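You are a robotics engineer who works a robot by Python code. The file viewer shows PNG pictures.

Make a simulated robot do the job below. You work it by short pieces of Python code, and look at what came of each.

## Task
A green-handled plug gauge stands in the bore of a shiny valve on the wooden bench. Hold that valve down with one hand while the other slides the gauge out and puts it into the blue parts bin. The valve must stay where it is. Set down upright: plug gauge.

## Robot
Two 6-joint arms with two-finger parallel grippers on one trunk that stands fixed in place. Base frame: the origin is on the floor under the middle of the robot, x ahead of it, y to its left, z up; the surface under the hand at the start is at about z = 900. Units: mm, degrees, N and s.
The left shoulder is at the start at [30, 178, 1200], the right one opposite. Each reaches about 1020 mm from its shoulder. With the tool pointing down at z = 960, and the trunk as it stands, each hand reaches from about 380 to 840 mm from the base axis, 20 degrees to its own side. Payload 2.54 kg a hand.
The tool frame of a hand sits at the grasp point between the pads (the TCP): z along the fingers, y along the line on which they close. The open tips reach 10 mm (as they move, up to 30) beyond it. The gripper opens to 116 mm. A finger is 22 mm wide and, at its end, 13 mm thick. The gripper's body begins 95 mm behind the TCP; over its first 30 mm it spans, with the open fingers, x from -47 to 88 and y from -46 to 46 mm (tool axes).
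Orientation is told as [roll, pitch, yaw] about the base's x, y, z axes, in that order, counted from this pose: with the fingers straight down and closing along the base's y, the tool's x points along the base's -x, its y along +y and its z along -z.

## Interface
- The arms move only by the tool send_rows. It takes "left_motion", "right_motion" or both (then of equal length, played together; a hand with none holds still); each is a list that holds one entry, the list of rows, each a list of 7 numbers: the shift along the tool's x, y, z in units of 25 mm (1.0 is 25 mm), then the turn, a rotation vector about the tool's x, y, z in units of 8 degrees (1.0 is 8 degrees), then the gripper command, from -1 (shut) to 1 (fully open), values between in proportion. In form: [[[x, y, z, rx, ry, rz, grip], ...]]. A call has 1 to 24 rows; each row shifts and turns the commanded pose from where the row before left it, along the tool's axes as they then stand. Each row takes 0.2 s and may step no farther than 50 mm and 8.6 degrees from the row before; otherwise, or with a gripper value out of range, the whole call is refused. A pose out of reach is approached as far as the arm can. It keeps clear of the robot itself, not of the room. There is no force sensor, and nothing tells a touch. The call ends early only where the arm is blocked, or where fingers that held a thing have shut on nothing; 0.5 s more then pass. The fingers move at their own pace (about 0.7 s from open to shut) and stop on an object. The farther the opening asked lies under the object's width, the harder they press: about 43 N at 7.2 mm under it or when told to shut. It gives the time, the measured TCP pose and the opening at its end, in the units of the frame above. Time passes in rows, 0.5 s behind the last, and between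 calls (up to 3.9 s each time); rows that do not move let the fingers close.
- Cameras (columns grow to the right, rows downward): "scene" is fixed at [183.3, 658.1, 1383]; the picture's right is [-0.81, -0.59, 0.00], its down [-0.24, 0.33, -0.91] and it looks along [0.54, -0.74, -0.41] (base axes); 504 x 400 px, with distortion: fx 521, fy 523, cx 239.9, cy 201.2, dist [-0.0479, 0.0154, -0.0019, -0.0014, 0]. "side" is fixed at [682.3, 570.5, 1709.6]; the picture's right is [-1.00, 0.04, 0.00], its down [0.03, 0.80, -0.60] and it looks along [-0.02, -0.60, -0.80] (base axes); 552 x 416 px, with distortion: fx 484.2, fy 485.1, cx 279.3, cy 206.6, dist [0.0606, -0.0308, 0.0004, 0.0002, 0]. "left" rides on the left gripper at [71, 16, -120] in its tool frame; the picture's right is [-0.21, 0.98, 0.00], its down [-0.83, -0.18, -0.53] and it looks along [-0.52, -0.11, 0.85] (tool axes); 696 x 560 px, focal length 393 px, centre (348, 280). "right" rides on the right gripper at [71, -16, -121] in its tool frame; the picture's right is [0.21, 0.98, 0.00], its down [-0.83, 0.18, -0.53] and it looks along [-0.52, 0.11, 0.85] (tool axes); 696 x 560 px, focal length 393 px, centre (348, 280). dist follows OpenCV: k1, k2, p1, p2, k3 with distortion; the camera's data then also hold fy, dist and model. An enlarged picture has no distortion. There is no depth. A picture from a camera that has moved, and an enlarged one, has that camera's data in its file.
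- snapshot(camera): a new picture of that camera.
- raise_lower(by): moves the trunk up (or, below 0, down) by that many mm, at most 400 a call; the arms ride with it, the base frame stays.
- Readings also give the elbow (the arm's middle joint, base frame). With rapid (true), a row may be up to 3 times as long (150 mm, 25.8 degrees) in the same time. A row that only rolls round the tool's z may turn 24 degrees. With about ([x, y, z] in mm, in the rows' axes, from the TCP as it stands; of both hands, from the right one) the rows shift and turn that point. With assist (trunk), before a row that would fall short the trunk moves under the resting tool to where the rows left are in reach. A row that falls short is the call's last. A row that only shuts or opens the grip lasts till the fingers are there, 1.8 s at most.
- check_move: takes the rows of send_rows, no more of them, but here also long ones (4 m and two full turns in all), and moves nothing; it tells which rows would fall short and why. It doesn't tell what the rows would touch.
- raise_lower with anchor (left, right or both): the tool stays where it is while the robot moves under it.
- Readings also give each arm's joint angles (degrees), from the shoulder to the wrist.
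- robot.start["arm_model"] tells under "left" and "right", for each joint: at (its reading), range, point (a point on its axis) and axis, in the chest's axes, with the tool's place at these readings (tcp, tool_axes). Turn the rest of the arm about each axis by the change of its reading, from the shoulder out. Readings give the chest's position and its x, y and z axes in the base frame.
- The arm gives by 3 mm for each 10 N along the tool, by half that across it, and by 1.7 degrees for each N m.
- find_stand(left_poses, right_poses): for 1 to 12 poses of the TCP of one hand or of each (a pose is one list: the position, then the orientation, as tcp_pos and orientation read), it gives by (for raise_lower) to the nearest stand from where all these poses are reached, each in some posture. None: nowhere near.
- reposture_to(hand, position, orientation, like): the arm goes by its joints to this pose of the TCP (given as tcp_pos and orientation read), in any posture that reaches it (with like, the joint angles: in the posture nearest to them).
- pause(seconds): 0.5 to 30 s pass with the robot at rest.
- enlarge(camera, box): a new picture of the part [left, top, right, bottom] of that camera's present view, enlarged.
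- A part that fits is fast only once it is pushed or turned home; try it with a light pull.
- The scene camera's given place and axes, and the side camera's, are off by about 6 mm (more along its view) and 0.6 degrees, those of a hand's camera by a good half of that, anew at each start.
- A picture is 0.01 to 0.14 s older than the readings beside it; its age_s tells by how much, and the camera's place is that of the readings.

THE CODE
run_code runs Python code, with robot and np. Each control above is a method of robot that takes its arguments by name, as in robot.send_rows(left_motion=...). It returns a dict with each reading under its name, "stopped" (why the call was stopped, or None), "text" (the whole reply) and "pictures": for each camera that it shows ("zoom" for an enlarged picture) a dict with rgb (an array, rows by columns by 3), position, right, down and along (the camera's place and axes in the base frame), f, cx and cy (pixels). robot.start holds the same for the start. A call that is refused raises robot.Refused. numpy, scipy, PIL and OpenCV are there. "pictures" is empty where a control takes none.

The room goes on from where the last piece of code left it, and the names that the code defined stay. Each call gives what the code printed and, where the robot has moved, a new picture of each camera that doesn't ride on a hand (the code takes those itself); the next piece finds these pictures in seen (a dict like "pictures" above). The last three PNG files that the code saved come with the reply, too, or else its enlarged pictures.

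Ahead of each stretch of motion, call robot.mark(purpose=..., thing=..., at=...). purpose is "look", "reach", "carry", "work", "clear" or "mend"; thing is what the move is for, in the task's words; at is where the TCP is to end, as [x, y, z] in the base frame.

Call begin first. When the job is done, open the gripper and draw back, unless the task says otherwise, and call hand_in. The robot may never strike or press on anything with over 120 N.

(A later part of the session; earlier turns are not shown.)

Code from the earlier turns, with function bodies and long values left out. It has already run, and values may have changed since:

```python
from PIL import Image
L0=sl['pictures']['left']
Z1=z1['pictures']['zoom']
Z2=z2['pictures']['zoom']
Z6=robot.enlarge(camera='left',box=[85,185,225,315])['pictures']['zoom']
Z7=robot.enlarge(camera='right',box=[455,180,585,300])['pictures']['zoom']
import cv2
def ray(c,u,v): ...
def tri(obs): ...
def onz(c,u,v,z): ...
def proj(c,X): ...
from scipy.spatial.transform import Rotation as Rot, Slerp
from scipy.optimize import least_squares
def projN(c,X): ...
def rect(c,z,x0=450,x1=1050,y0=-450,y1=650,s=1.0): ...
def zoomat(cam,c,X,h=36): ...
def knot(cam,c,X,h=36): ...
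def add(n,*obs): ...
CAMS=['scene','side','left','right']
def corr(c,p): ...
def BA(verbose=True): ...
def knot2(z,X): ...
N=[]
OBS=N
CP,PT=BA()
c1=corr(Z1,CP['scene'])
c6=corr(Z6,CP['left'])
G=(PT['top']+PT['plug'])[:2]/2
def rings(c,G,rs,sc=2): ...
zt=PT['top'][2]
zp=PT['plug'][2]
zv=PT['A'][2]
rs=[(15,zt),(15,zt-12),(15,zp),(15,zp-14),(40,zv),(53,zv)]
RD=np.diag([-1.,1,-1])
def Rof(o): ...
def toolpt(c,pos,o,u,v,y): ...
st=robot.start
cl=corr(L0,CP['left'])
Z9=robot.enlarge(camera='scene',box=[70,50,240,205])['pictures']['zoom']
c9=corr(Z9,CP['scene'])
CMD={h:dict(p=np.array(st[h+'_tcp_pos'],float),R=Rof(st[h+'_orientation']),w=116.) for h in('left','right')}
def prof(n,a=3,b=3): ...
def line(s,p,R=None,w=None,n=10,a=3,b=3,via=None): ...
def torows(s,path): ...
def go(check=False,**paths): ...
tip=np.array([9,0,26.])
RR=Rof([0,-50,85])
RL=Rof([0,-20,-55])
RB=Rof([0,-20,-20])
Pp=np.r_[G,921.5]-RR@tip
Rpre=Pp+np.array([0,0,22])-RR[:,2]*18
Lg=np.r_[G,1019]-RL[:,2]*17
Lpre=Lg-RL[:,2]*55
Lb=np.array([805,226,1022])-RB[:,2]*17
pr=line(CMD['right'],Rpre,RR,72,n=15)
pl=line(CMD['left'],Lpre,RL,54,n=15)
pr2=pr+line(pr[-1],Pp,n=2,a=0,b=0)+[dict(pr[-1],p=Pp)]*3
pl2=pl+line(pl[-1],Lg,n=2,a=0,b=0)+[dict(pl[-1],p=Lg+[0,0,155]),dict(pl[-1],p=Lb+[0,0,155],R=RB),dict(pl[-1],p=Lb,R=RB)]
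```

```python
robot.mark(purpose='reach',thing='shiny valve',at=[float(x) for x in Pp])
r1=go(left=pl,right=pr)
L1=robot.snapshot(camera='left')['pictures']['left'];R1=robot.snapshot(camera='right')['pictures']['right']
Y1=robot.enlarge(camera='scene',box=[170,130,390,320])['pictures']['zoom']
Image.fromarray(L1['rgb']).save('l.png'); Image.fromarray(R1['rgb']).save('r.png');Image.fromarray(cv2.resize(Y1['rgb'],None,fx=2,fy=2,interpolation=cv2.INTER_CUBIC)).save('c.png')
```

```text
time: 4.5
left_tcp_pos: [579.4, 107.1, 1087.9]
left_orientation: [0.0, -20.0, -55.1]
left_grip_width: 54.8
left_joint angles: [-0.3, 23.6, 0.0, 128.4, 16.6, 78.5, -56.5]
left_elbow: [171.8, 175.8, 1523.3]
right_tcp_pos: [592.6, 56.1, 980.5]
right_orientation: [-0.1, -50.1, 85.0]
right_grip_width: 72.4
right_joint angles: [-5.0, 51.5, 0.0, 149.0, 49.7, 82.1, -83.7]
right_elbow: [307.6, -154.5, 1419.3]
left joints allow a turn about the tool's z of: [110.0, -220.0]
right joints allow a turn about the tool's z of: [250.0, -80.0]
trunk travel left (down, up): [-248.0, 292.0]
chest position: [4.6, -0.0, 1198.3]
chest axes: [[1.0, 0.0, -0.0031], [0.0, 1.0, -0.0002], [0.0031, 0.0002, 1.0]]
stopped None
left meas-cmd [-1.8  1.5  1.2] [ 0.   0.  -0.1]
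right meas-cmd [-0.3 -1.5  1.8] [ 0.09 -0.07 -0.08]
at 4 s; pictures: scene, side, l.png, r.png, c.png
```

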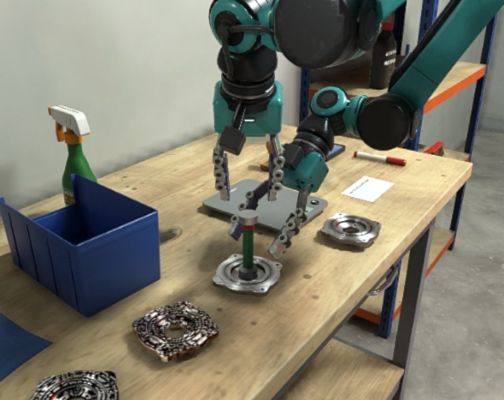

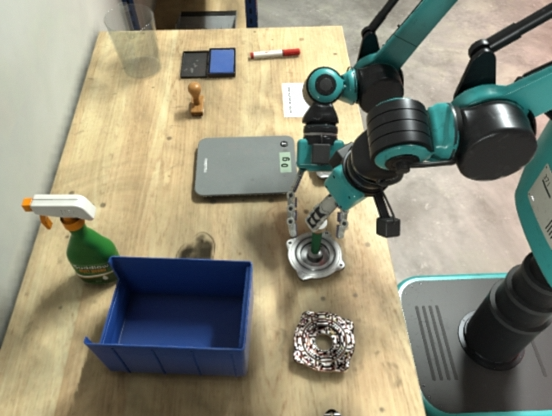

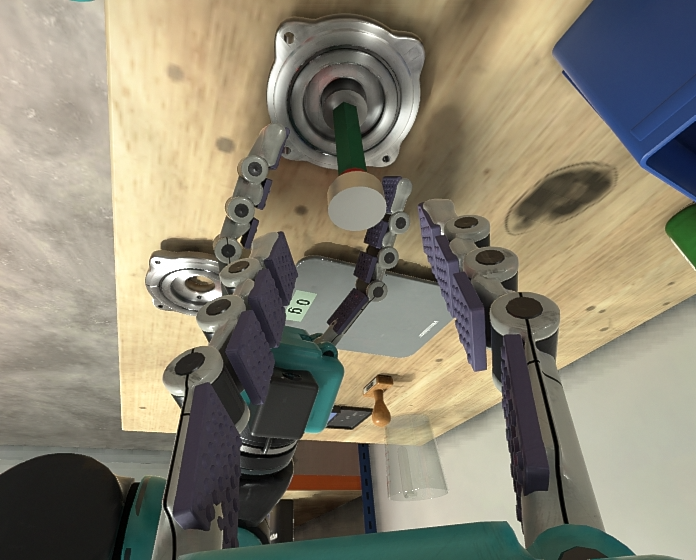

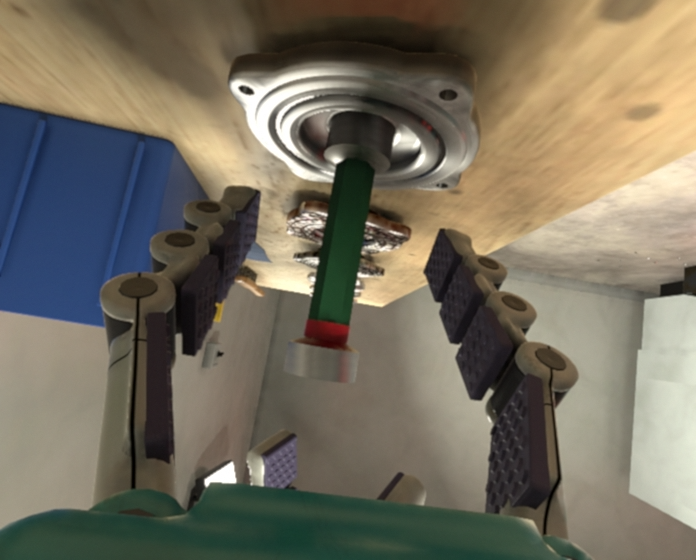

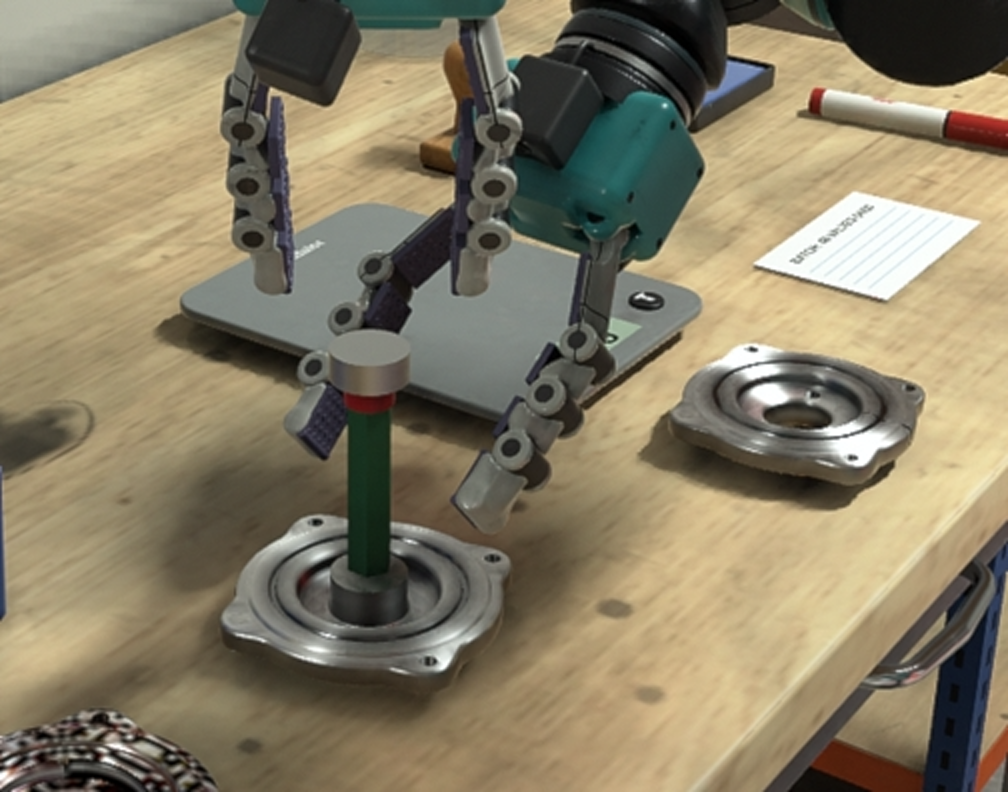

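```python
def tcp_from_cam(h,c):
    c0=st['pictures'][h];M0=np.stack([c0['right'],c0['down'],c0['along']],1);M=np.stack([c['right'],c['down'],c['along']],1)
    R0_=Rof(st[h+'_orientation']);off=R0_.T@(c0['position']-np.array(st[h+'_tcp_pos']))
    R=M@M0.T@R0_;R=Rot.from_matrix(R).as_matrix()
    return c['position']-R@off,R
def show(h,c):
    p,R=tcp_from_cam(h,c);print(h,p.round(1),(p-CMD[h]['p']).round(1),np.degrees(Rot.from_matrix(R@CMD[h]['R'].T).as_rotvec()).round(2))
show('left',L1);show('right',R1)
e=robot.enlarge(camera='left',box=[215,10,485,235]);Y2=e['pictures']['zoom'];print(e['text'],e.keys())
Y3=robot.enlarge(camera='right',box=[205,35,505,275])['pictures']['zoom']
Y4=robot.enlarge(camera='scene',box=[205,190,325,300])['pictures']['zoom']
show('left',Y2);show('right',Y3)
def marked(c,cam,names,sc=2):
    im=cv2.resize(c['rgb'],None,fx=sc,fy=sc,interpolation=cv2.INTER_CUBIC);cc=corr(c,CP[cam])
    for n in names:
        u=projN(cc,PT[n])*sc;print(cam,n,u.round(1));cv2.drawMarker(im,(int(round(u[0])),int(round(u[1]))),(255,0,255),cv2.MARKER_CROSS,8)
    return Image.fromarray(im)
marked(Y2,'left',['A','B','C','top','plug']).save('a.png');marked(Y3,'right',['A','B','C','plug']).save('b.png');marked(Y4,'scene',['A','B','C','top']).save('c.png')
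```

```text
left [ 577.3  107.2 1088.5] [-3.9  1.7  1.9] [ 0.06  0.15 -0.03]
right [593.8  56.4 980.6] [ 0.9 -1.2  1.9] [ 0.23  0.02 -0.13]
2.49 times; it has an f, cx and cy of its own dict_keys(['stopped', 'text', '2.49 times; it has an f, cx and cy of its own', 'pictures'])
left [ 577.3  107.2 1088.5] [-3.9  1.7  1.9] [ 0.06  0.15 -0.03]
right [593.8  56.4 980.6] [ 0.9 -1.2  1.9] [ 0.23  0.02 -0.13]
left A [373.9 702.4]
left B [387.4 144.7]
left C [870.7 743.3]
left top [726.5 993.7]
left plug [663.3 508.7]
right A [1136.9  304.8]
right B [1104.3  714.2]
right C [197.4 281.1]
right plug [711.8 596.4]
scene A [595.5 535.2]
scene B [484.1 712.9]
scene C [288.  472.6]
scene top [381.5 170. ]
at 4 s; pictures: a.png, b.png, c.png
```

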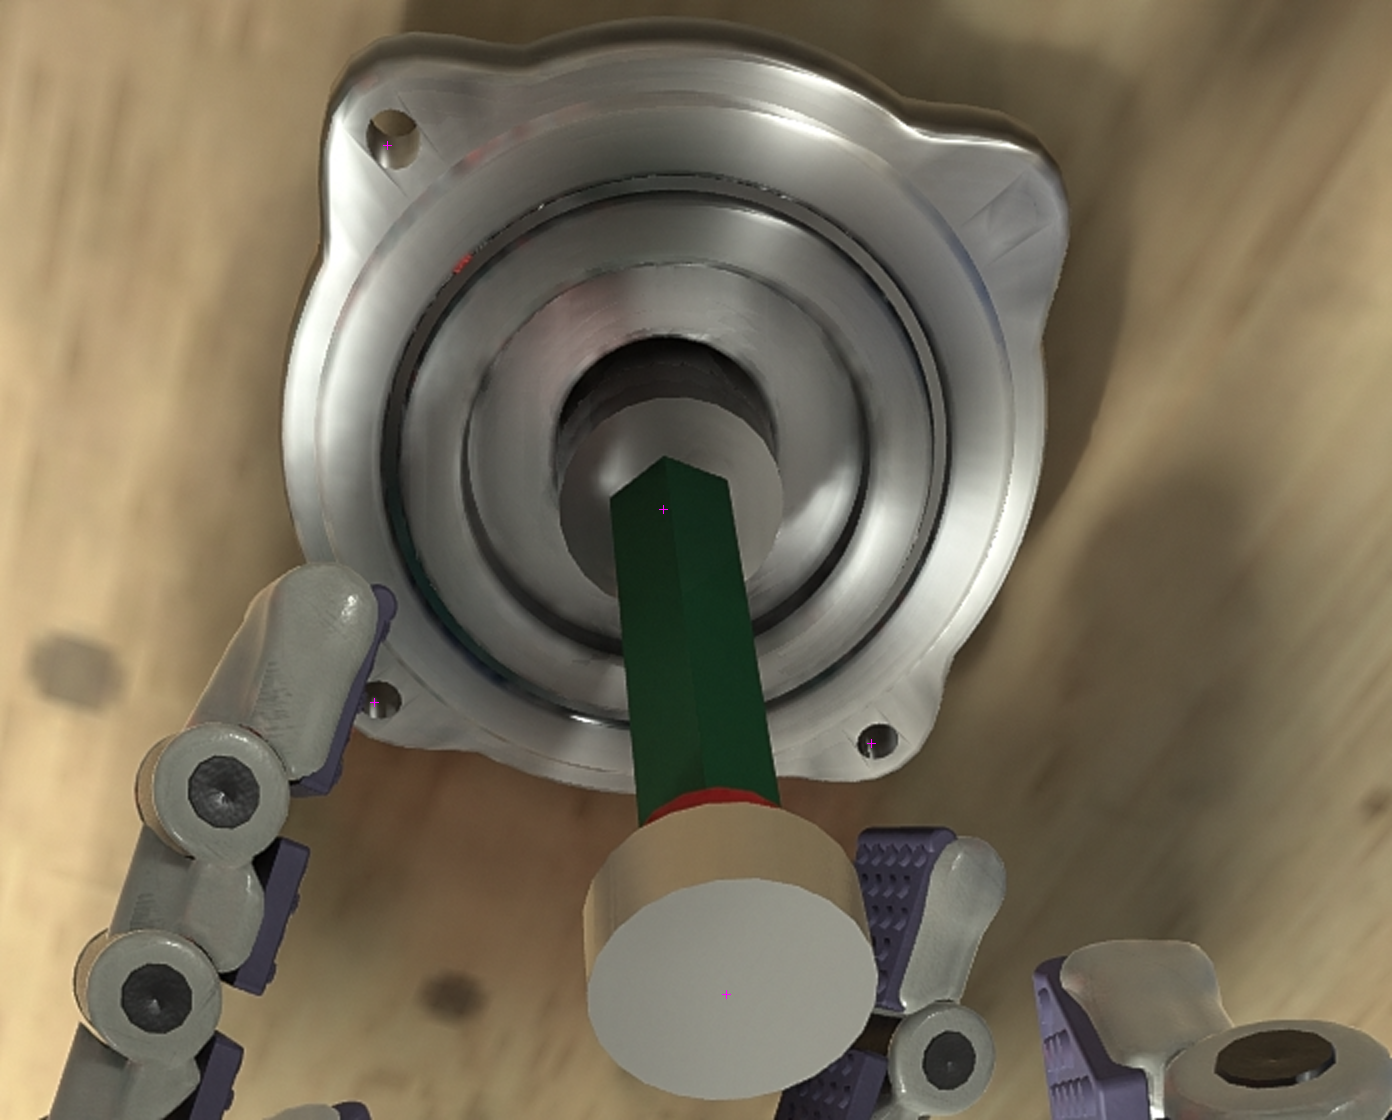

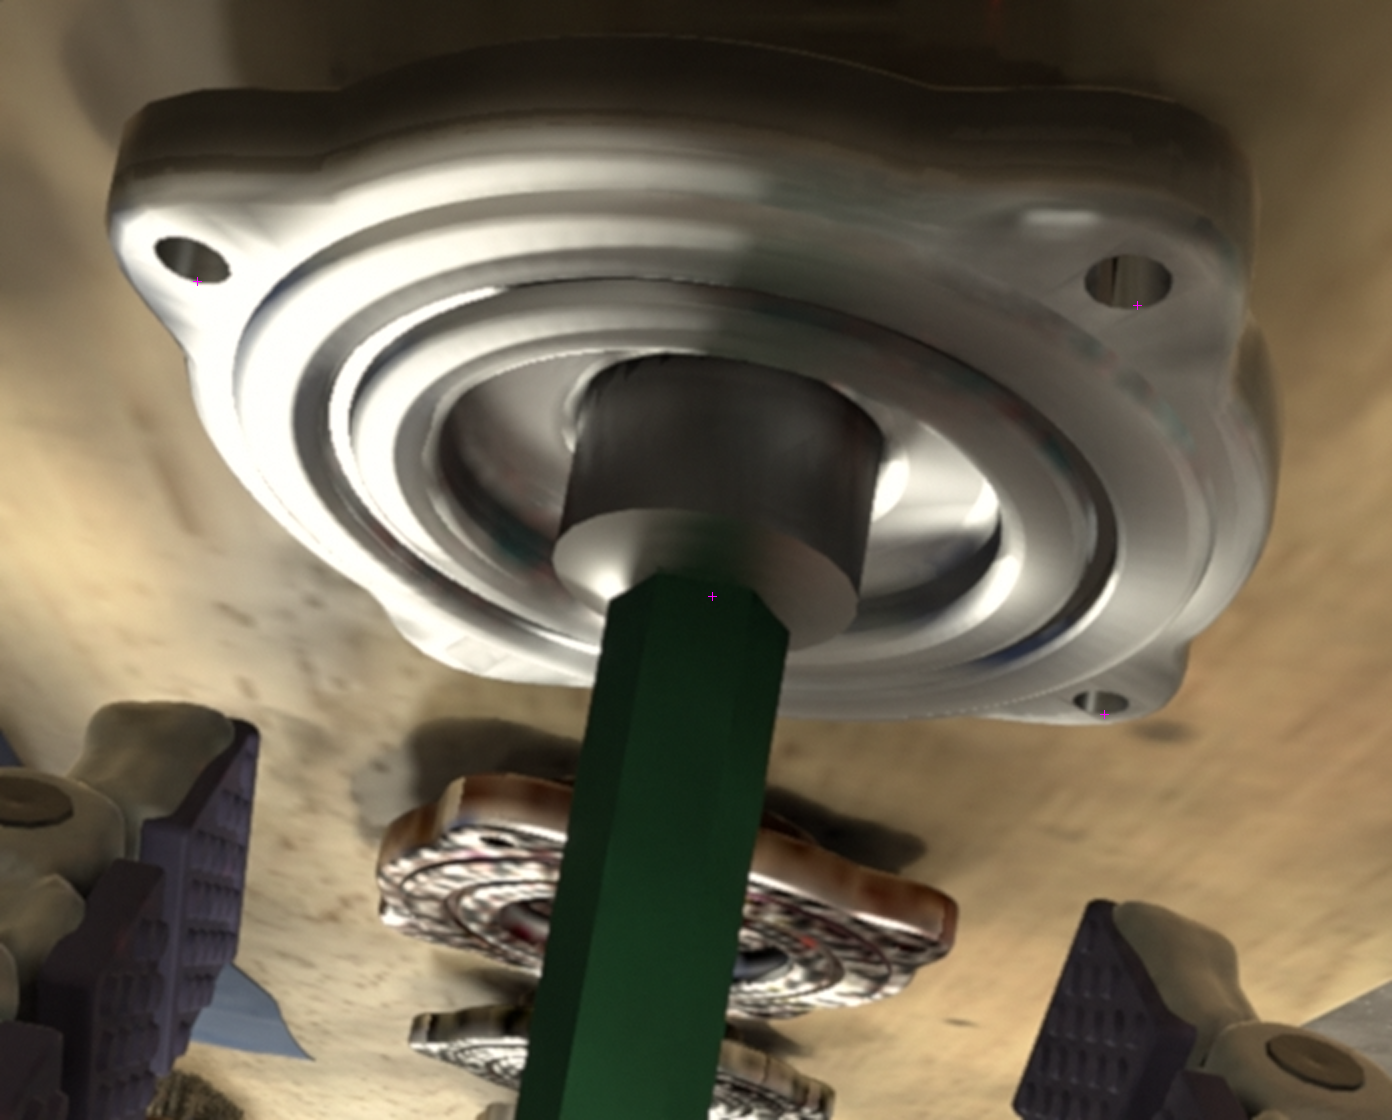

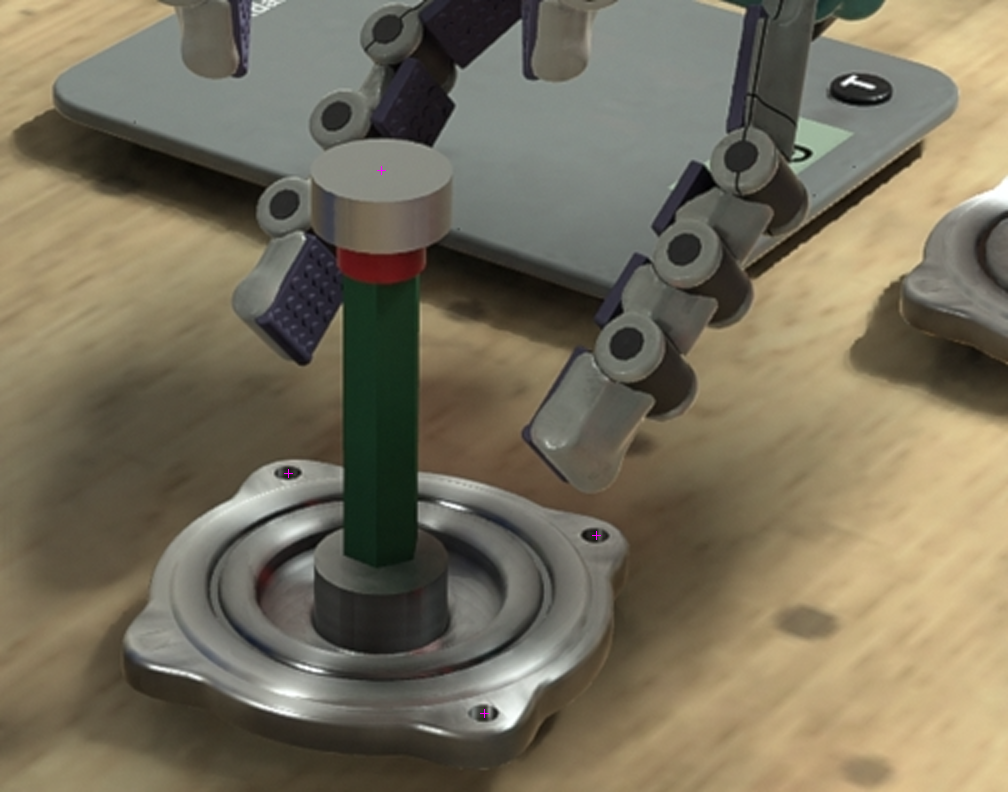

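```python
def add2(n,*obs): add(n,*[(a,b,u/2,v/2) for a,b,u,v in obs])
add2('A',('left',Y2,381,699),('right',Y3,1128,282));add2('B',('left',Y2,392,139),('right',Y3,1101,703));add2('C',('left',Y2,877,741),('right',Y3,193,261))
add2('top',('left',Y2,732,990));add2('plug',('left',Y2,671,504),('right',Y3,704,590))
add2('fRlo',('scene',Y4,305,363),('left',Y2,862,831),('right',Y3,255,724))
add2('fRup',('scene',Y4,260,320),('left',Y2,945,830))
add2('fR2up',('scene',Y4,524,433),('left',Y2,390,590))
add2('fR2lo',('scene',Y4,570,483),('right',Y3,1092,902))
add2('fL1',('scene',Y4,245,75),('left',Y2,1036,965),('right',R1,262*2,457*2))
CP,PT=BA()
for n in ['fRlo','fRup','fR2lo','fR2up']: print(n,(CMD['right']['R'].T@(PT[n]-CMD['right']['p'])).round(1))
print('fL1',(CMD['left']['R'].T@(PT['fL1']-CMD['left']['p'])).round(1))
G=(PT['top']+PT['plug'])[:2]/2;zv=PT['A'][2]
Image.fromarray(rings(corr(Y3,CP['right']),G,[(38,zv),(46.5,zv),(15,PT['plug'][2])])).save('a.png')
Y5=robot.enlarge(camera='left',box=[220,150,500,380])['pictures']['zoom']
Y6=robot.enlarge(camera='right',box=[220,320,450,505])['pictures']['zoom']
marked(Y5,'left',['top','fL1']).save('b.png');marked(Y6,'right',['top','fL1']).save('c.png')
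```

```text
cost 426.6611503574704 96 table 903.6 1.0
scene [ 5.53  1.47  9.65 -1.02 -0.84 -0.56]
side [-9.05 -0.95 18.08  0.2   0.8  -0.5 ]
left [-3.29  1.99  5.    1.01 -0.36 -0.4 ]
right [ 5.18  0.47 11.4  -0.12  0.55 -0.65]
A [565.9  40.1 923.3] [0.7 0.8 0.9]
B [546.6 111.  922.9] [0.7 0.7 0.9]
C [636.3  60.4 923.4] [0.9 0.9 0.9]
fL1 [ 605.4  116.3 1057.4] [1.  1.2 1.2]
fR2lo [555.1  69.5 956.2] [0.8 1.1 1. ]
fR2up [555.4  86.1 975.9] [0.8 1.1 1.4]
fRlo [625.8  66.3 957.9] [0.9 1.  1. ]
fRup [629.6  79.5 974.7] [1.3 1.4 1.5]
k1 [524.8  14.8 903.6] [0.7 0.8 1. ]
k2 [487.1  56.  903.6] [0.6 0.7 1. ]
k3 [524.7 162.7 903.5] [0.7 0.7 1. ]
k4 [598.7 -26.5 903.6] [0.8 1.  1. ]
k5 [510.7 358.2 903.6] [1. 1. 1.]
k6 [ 894.9 -242.9  903.6] [1.7 2.1 1. ]
k7 [1009.4  -56.3  903.5] [2.1 2.  1. ]
plug [591.7  85.6 929.8] [0.8 0.8 1. ]
r1 [ 707.3  161.8 1026.4] [2.2 2.3 2.7]
r2 [ 719.   303.2 1025.6] [2.3 1.8 2.6]
r3 [ 929.4  144.9 1023.6] [3.1 2.5 2.6]
r4 [ 943.9  283.3 1022. ] [3.1 2.2 2.6]
top [ 593.1   85.7 1025.5] [0.8 0.9 1.1]
fRlo [  8.5 -32.   22.2]
fRup [-13.1 -34.7  21.8]
fR2lo [11.8 38.7 21. ]
fR2up [-14.   39.8  21.1]
fL1 [ 5.2 26.1 29.3]
left top [686.8 278.5]
left fL1 [1002.8  300.1]
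right top [535.9 442.8]
right fL1 [307.4 787.7]
at 4 s; pictures: a.png, b.png, c.png
```

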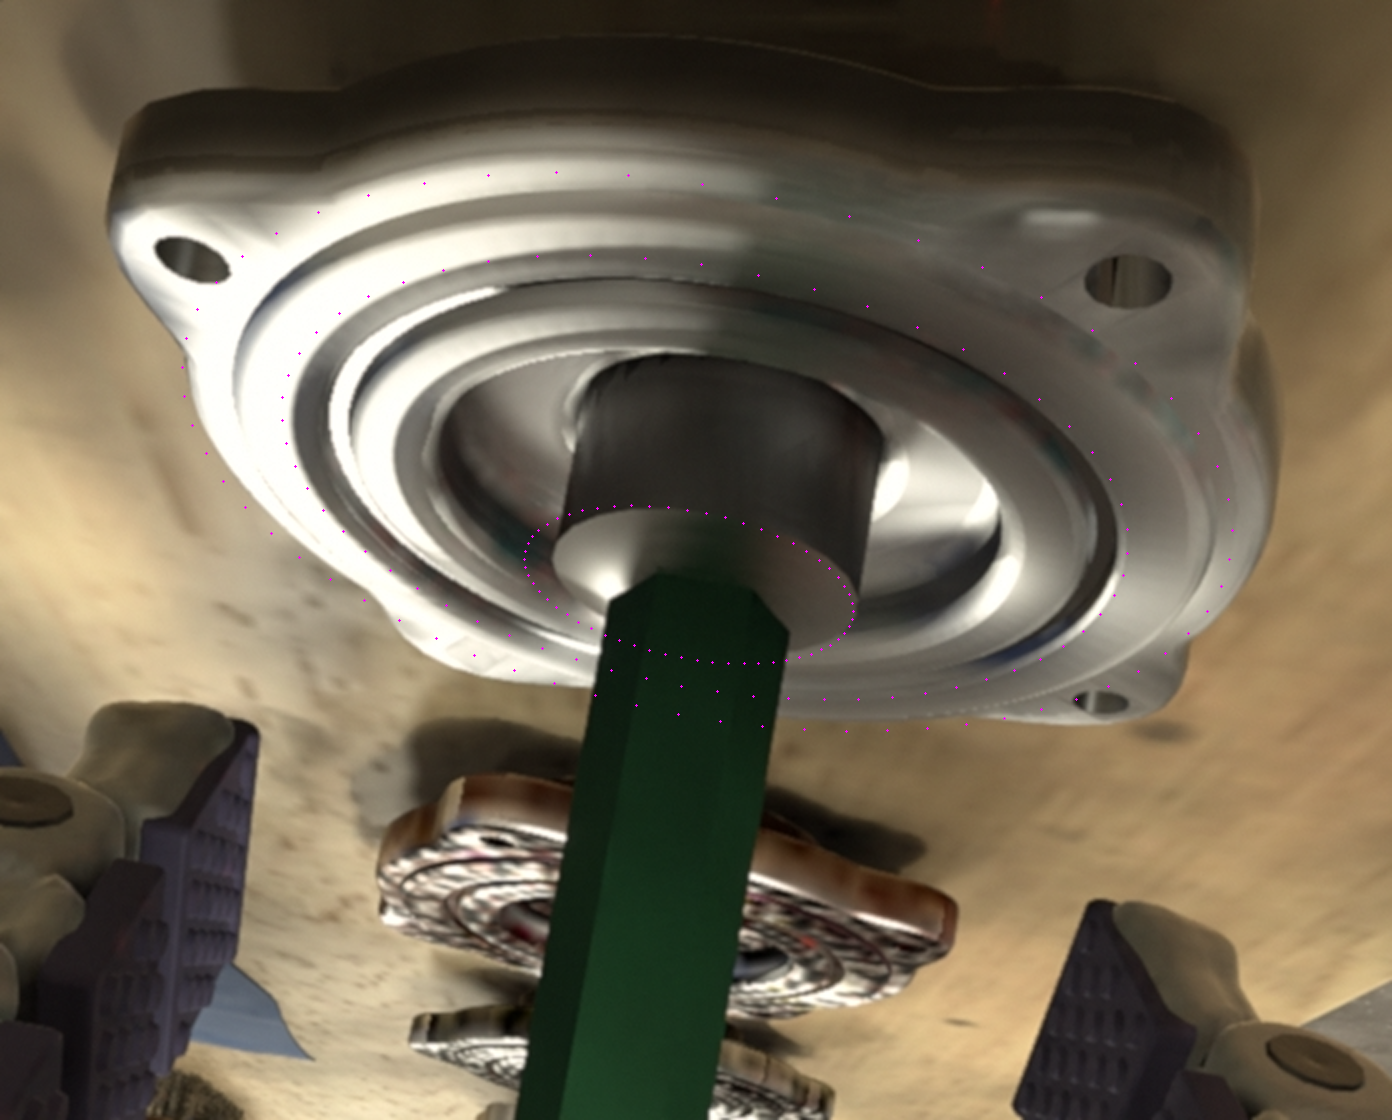

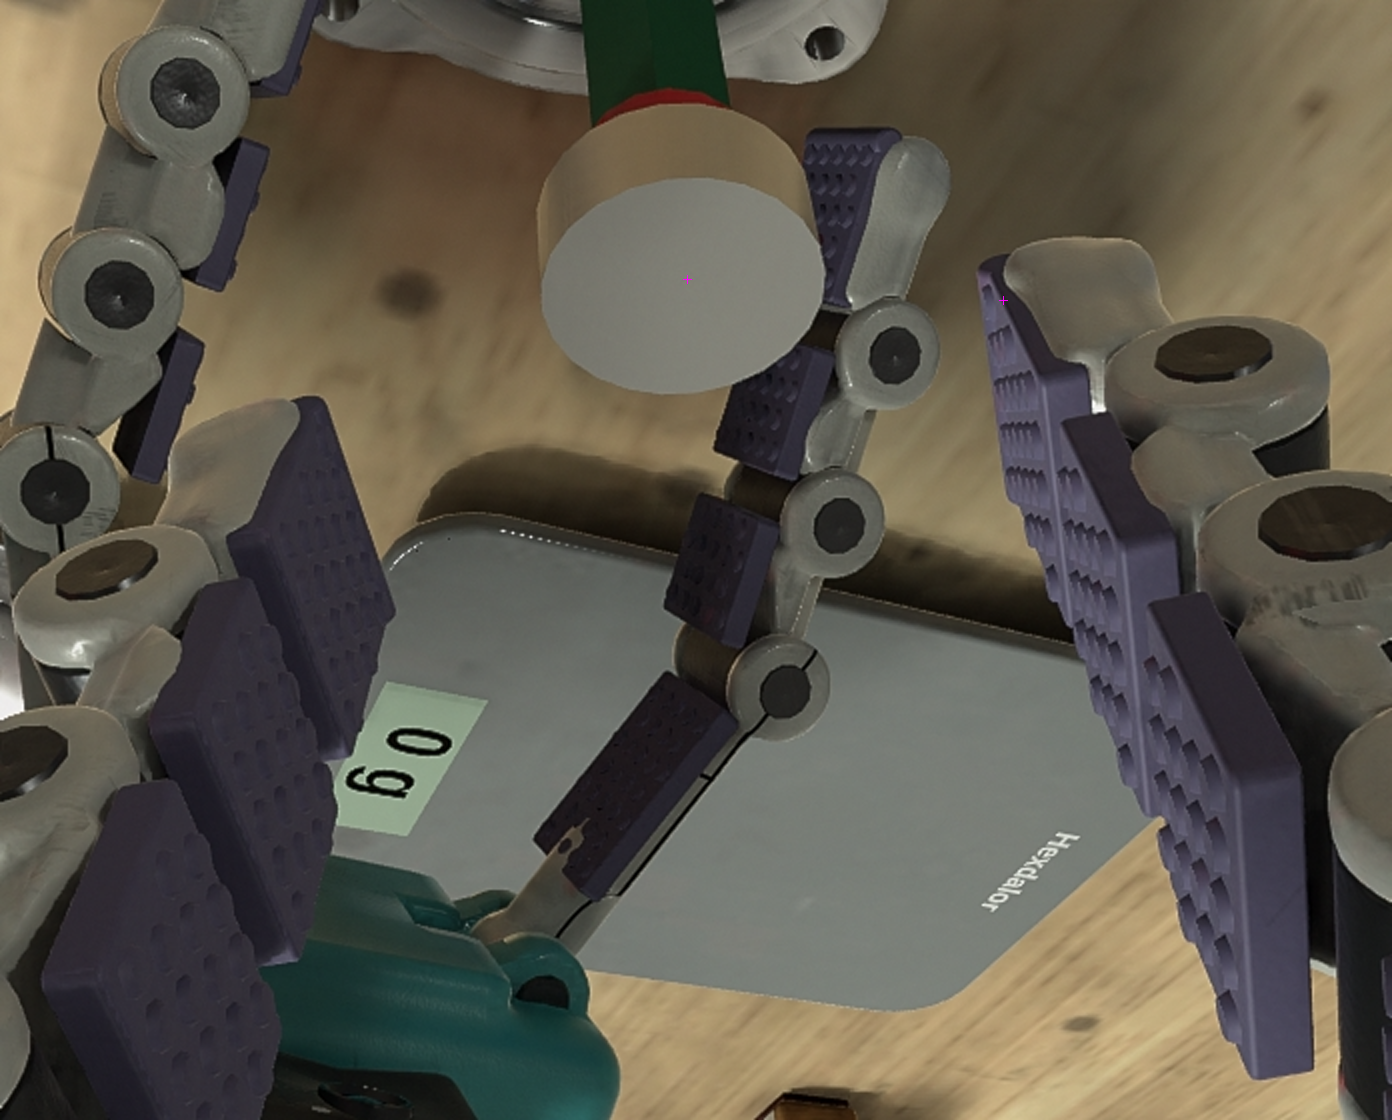

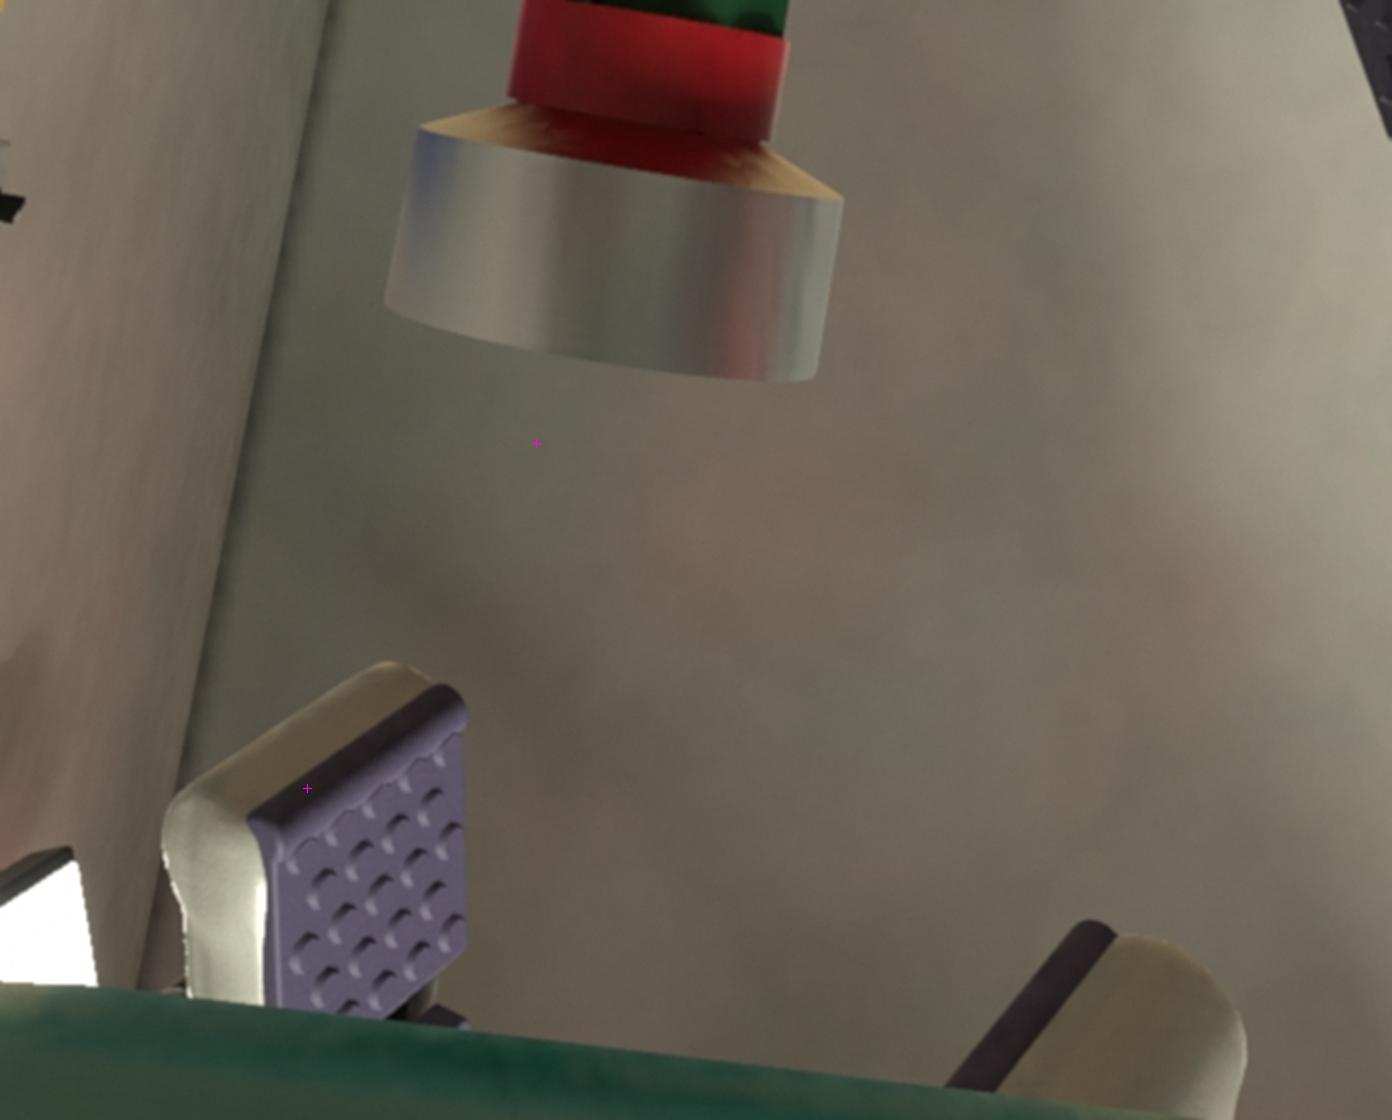

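```python
OBS=[o for o in OBS if o[0] not in('fL1',)]
add2('fL1',('scene',Y4,245,75),('left',Y2,1040,965),('right',Y6,455,692))
add2('top',('right',Y6,600,340))
def vkey(cam,c): return (cam,)+tuple(np.round(c['position']/10).astype(int)) if cam in('left','right') else None
def BA(verbose=True):
    global VP
    names=sorted({o[0] for o in OBS});views=sorted({vkey(o[1],o[2]) for o in OBS}-{None});nv=len(views)
    X0=[tri([(o[2],*o[3]) for o in OBS if o[0]==n])[0] for n in names]
    def res(p,dbg=False):
        r=[];cp=p[:24].reshape(4,6);zt=p[24];vp=dict(zip(views,p[25:25+6*nv].reshape(-1,6)));X=dict(zip(names,p[25+6*nv:].reshape(-1,3)))
        for i in range(4):
            r+=list(cp[i]/(np.array([5,5,9,.5,.5,.5]) if i<2 else np.array([2.5,2.5,3.5,.3,.3,.3])))
        for v in views: r+=list(vp[v]/np.array([.8,.8,.8,.12,.12,.12]))
        for n,cam,c,uv in OBS:
            cc=corr(c,cp[CAMS.index(cam)]+vp.get(vkey(cam,c),0));dist=(X[n]-cc['position'])@cc['along']
            s={'r':2.0,'f':1.2}.get(n[0],0.35)
            e=(projN(cc,X[n])-uv)/c['f']*dist
            if dbg and np.linalg.norm(e)/s>2: print('resid',n,cam,e.round(1))
            r+=list(e/s)
        for n in names:
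            if n[0]=='k': r.append((X[n][2]-zt)/0.1)
        r+=[(X['A'][2]-X['B'][2])/.3,(X['A'][2]-X['C'][2])/.3]+list((X['top']-X['plug'])[:2]/.7)
        r.append((zt-900)/8)
        return np.array(r)
    s=least_squares(res,np.r_[np.zeros(24),900,np.zeros(6*nv),np.ravel(X0)]);res(s.x,True)
    sd=np.sqrt(np.diag(np.linalg.inv(s.jac.T@s.jac)))
    cp=dict(zip(CAMS,s.x[:24].reshape(4,6)));X=dict(zip(names,s.x[25+6*nv:].reshape(-1,3)));VP=dict(zip(views,s.x[25:25+6*nv].reshape(-1,6)))
    if verbose:
        print('cost',2*s.cost,len(s.fun)-len(s.x),'table',s.x[24].round(1),sd[24].round(1))
        for k in cp: print(k,cp[k].round(2))
        for k in VP: print(k[0],VP[k].round(2))
        for n,e in zip(names,sd[25+6*nv:].reshape(-1,3)): print(n,X[n].round(1),e.round(1))
    return cp,X
CP,PT=BA()
for n in ['fRlo','fRup','fR2lo','fR2up']: print(n,(CMD['right']['R'].T@(PT[n]-np.array(r1['right_tcp_pos']))).round(1))
print('fL1',(CMD['left']['R'].T@(PT['fL1']-np.array(r1['left_tcp_pos']))).round(1))
print('top in left tool',(CMD['left']['R'].T@(PT['top']-np.array(r1['left_tcp_pos']))).round(1))
G=(PT['top']+PT['plug'])[:2]/2;zv=PT['A'][2]
def cc(cam,c): return corr(c,CP[cam]+VP.get(vkey(cam,c),0))
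for u,v,y in [(980,265,27.4),(1008,500,27.4),(1045,375,27.4),(322,399,-27.4),(395,612,-27.4),(250,540,-27.4)]:
    print(toolpt(cc('left',Y5),r1['left_tcp_pos'],r1['left_orientation'],u/2,v/2,y))
Image.fromarray(rings(cc('right',Y3),G,[(38,zv),(46.5,zv),(15,PT['plug'][2])])).save('a.png')
```

```text
resid k2 side [ 0.8 -0.3]
cost 33.08341495718647 98 table 901.0 1.6
scene [ 0.5   7.23  0.67 -0.55 -0.65 -0.02]
side [-4.46 -1.33 -1.52  0.27  0.19  0.2 ]
left [-1.09 -0.96  0.27  0.04 -0.13 -0.05]
right [ 0.77  2.68 -1.03 -0.16  0.08 -0.04]
left [-0.02 -0.05 -0.06  0.    0.02  0.  ]
left [-0.09 -0.05  0.08  0.   -0.04 -0.01]
right [ 0.09  0.11  0.04 -0.03  0.02  0.  ]
right [-0.01  0.16 -0.1   0.01 -0.   -0.01]
A [569.3  39.3 921.4] [1.  1.1 1.5]
B [549.8 112.4 921.5] [1.  1.  1.5]
C [642.4  58.9 921.4] [1.1 1.2 1.5]
fL1 [ 603.3  122.8 1058.9] [1.4 1.9 1.8]
fR2lo [556.5  72.9 956.8] [1.4 2.1 1.7]
fR2up [557.9  87.4 975. ] [1.5 2.2 2.7]
fRlo [631.4  65.7 957.3] [1.3 1.5 1.7]
fRup [633.3  80.2 974.5] [2.5 2.9 3.2]
k1 [527.7  14.1 901. ] [1.  1.1 1.6]
k2 [489.4  56.9 901. ] [0.9 1.  1.6]
k3 [528.4 165.1 901. ] [1.  1.1 1.6]
k4 [603.1 -29.7 901. ] [1.1 1.2 1.6]
k5 [514.8 363.8 901. ] [1.2 1.5 1.6]
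k6 [ 907.  -257.8  901. ] [2.1 2.4 1.6]
k7 [1026.5  -66.7  901. ] [2.5 2.1 1.6]
plug [596.   85.9 928.6] [1.  1.1 1.5]
r1 [ 713.1  161.7 1026.8] [2.3 2.4 2.9]
r2 [ 725.4  306.  1026.1] [2.4 2.1 2.8]
r3 [ 941.1  142.4 1026.1] [3.3 2.6 2.7]
r4 [ 956.1  284.1 1025. ] [3.3 2.4 2.7]
top [ 596.2   85.6 1024.9] [1.  1.1 1.4]
fRlo [  9.5 -37.9  24.8]
fRup [-13.2 -38.5  25. ]
fR2lo [ 9.5 37.5 25.6]
fR2up [-13.9  37.3  25.1]
fL1 [ 9.1 28.6 27.5]
top in left tool [-4.1  1.5 68.5]
[13.2 27.4 17. ]
[-9.  27.4 19.6]
[ 18.3  27.4 -14.1]
[ 10.1 -27.4  24.7]
[-11.7 -27.4  25. ]
[ 13.  -27.4  -4.6]
at 4 s; pictures: a.png
```

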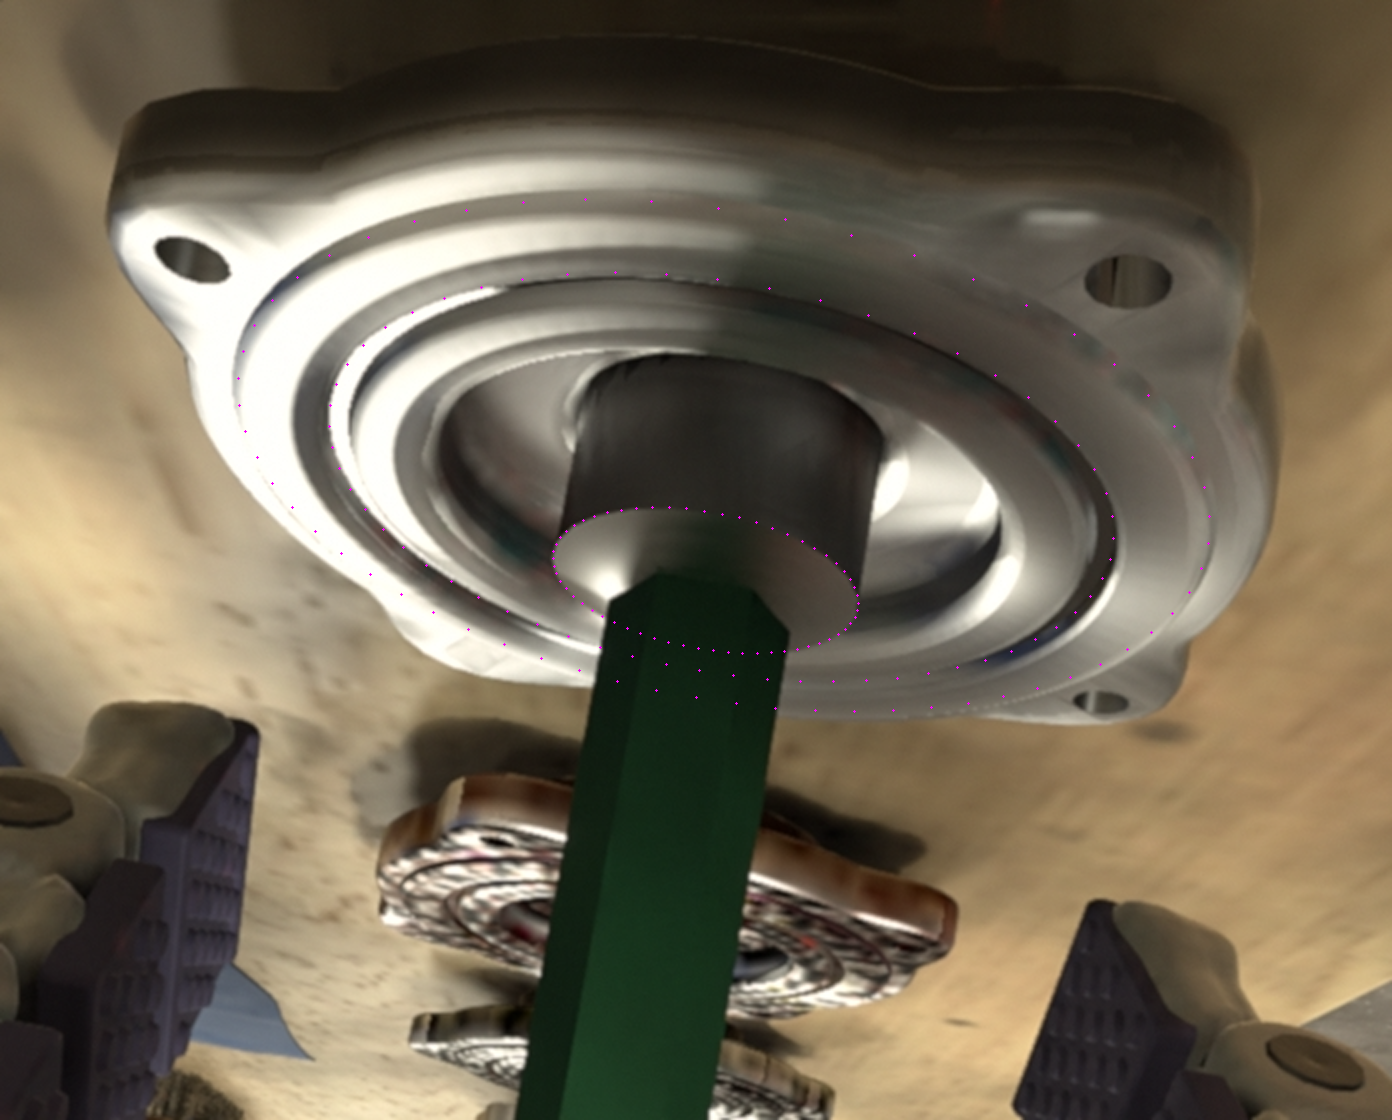

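```python
mid=(PT['fRlo']+PT['fR2lo'])/2
d=np.r_[G,zv]-mid
Rtouch=CMD['right']['p']+d
Rpress=Rtouch+[0,0,-4.5]
pr=line(CMD['right'],Rpress,n=8,a=1,b=5,via=Rtouch+[0,0,16])
print(d,[q['p'].round(1) for q in pr])
robot.mark(purpose='work',thing='shiny valve',at=[float(x) for x in Rtouch])
r2=go(right=pr)
R2=robot.snapshot(camera='right')['pictures']['right']
Y7=robot.enlarge(camera='scene',box=[195,170,345,310])['pictures']['zoom']
Y8=robot.enlarge(camera='left',box=[215,10,485,235])['pictures']['zoom']
show('right',R2);show('left',Y8)
Image.fromarray(R2['rgb']).save('r.png');marked(Y7,'scene',['A','B','C','top']).save('c.png');marked(Y8,'left',['A','B','C','top']).save('a.png')
```

```text
[  2.17151351  16.48629408 -35.58501549] [array([593.3,  60.7, 974.8]), array([594. ,  66. , 966.8]), array([594.5,  70. , 958.9]), array([594.8,  72.2, 952.2]), array([595. ,  73.4, 946.8]), array([595. ,  73.9, 942.7]), array([595. ,  74.1, 940. ]), array([595. ,  74.1, 938.6])]
time: 6.3
left_tcp_pos: [578.8, 106.1, 1089.0]
left_orientation: [0.0, -20.0, -55.1]
left_grip_width: 54.8
left_joint angles: [-0.4, 23.9, 0.0, 128.6, 16.6, 78.5, -56.4]
left_elbow: [175.7, 176.5, 1525.9]
right_tcp_pos: [594.4, 72.6, 946.8]
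right_orientation: [-0.1, -50.7, 84.9]
right_grip_width: 73.3
right_joint angles: [-6.5, 57.1, 0.0, 152.3, 50.1, 80.9, -82.7]
right_elbow: [323.4, -147.3, 1391.2]
right joints allow a turn about the tool's z of: [250.0, -90.0]
trunk travel left (down, up): [-248.0, 292.0]
chest position: [2.1, 0.6, 1199.2]
chest axes: [[1.0, 0.0, -0.0019], [0.0, 1.0, 0.0001], [0.0019, -0.0001, 1.0]]
stopped None
left meas-cmd [-2.4  0.5  2.3] [ 0.   0.  -0.1]
right meas-cmd [-0.6 -1.5  8.2] [ 0.69 -0.13 -0.18]
right [594.9  72.6 945.6] [-0.1 -1.5  7.1] [ 0.83  0.   -0.09]
left [ 577.6  105.4 1088.4] [-3.6 -0.2  1.7] [-0.01  0.12  0.  ]
scene A [546.8 533.2]
scene B [459.5 672.8]
scene C [305.4 484.1]
scene top [378.8 246.2]
left A [379.1 686.6]
left B [393.1 119.8]
left C [878.7 728.7]
left top [735.6 975.8]
at 6 s; pictures: scene, side, r.png, c.png, a.png
```

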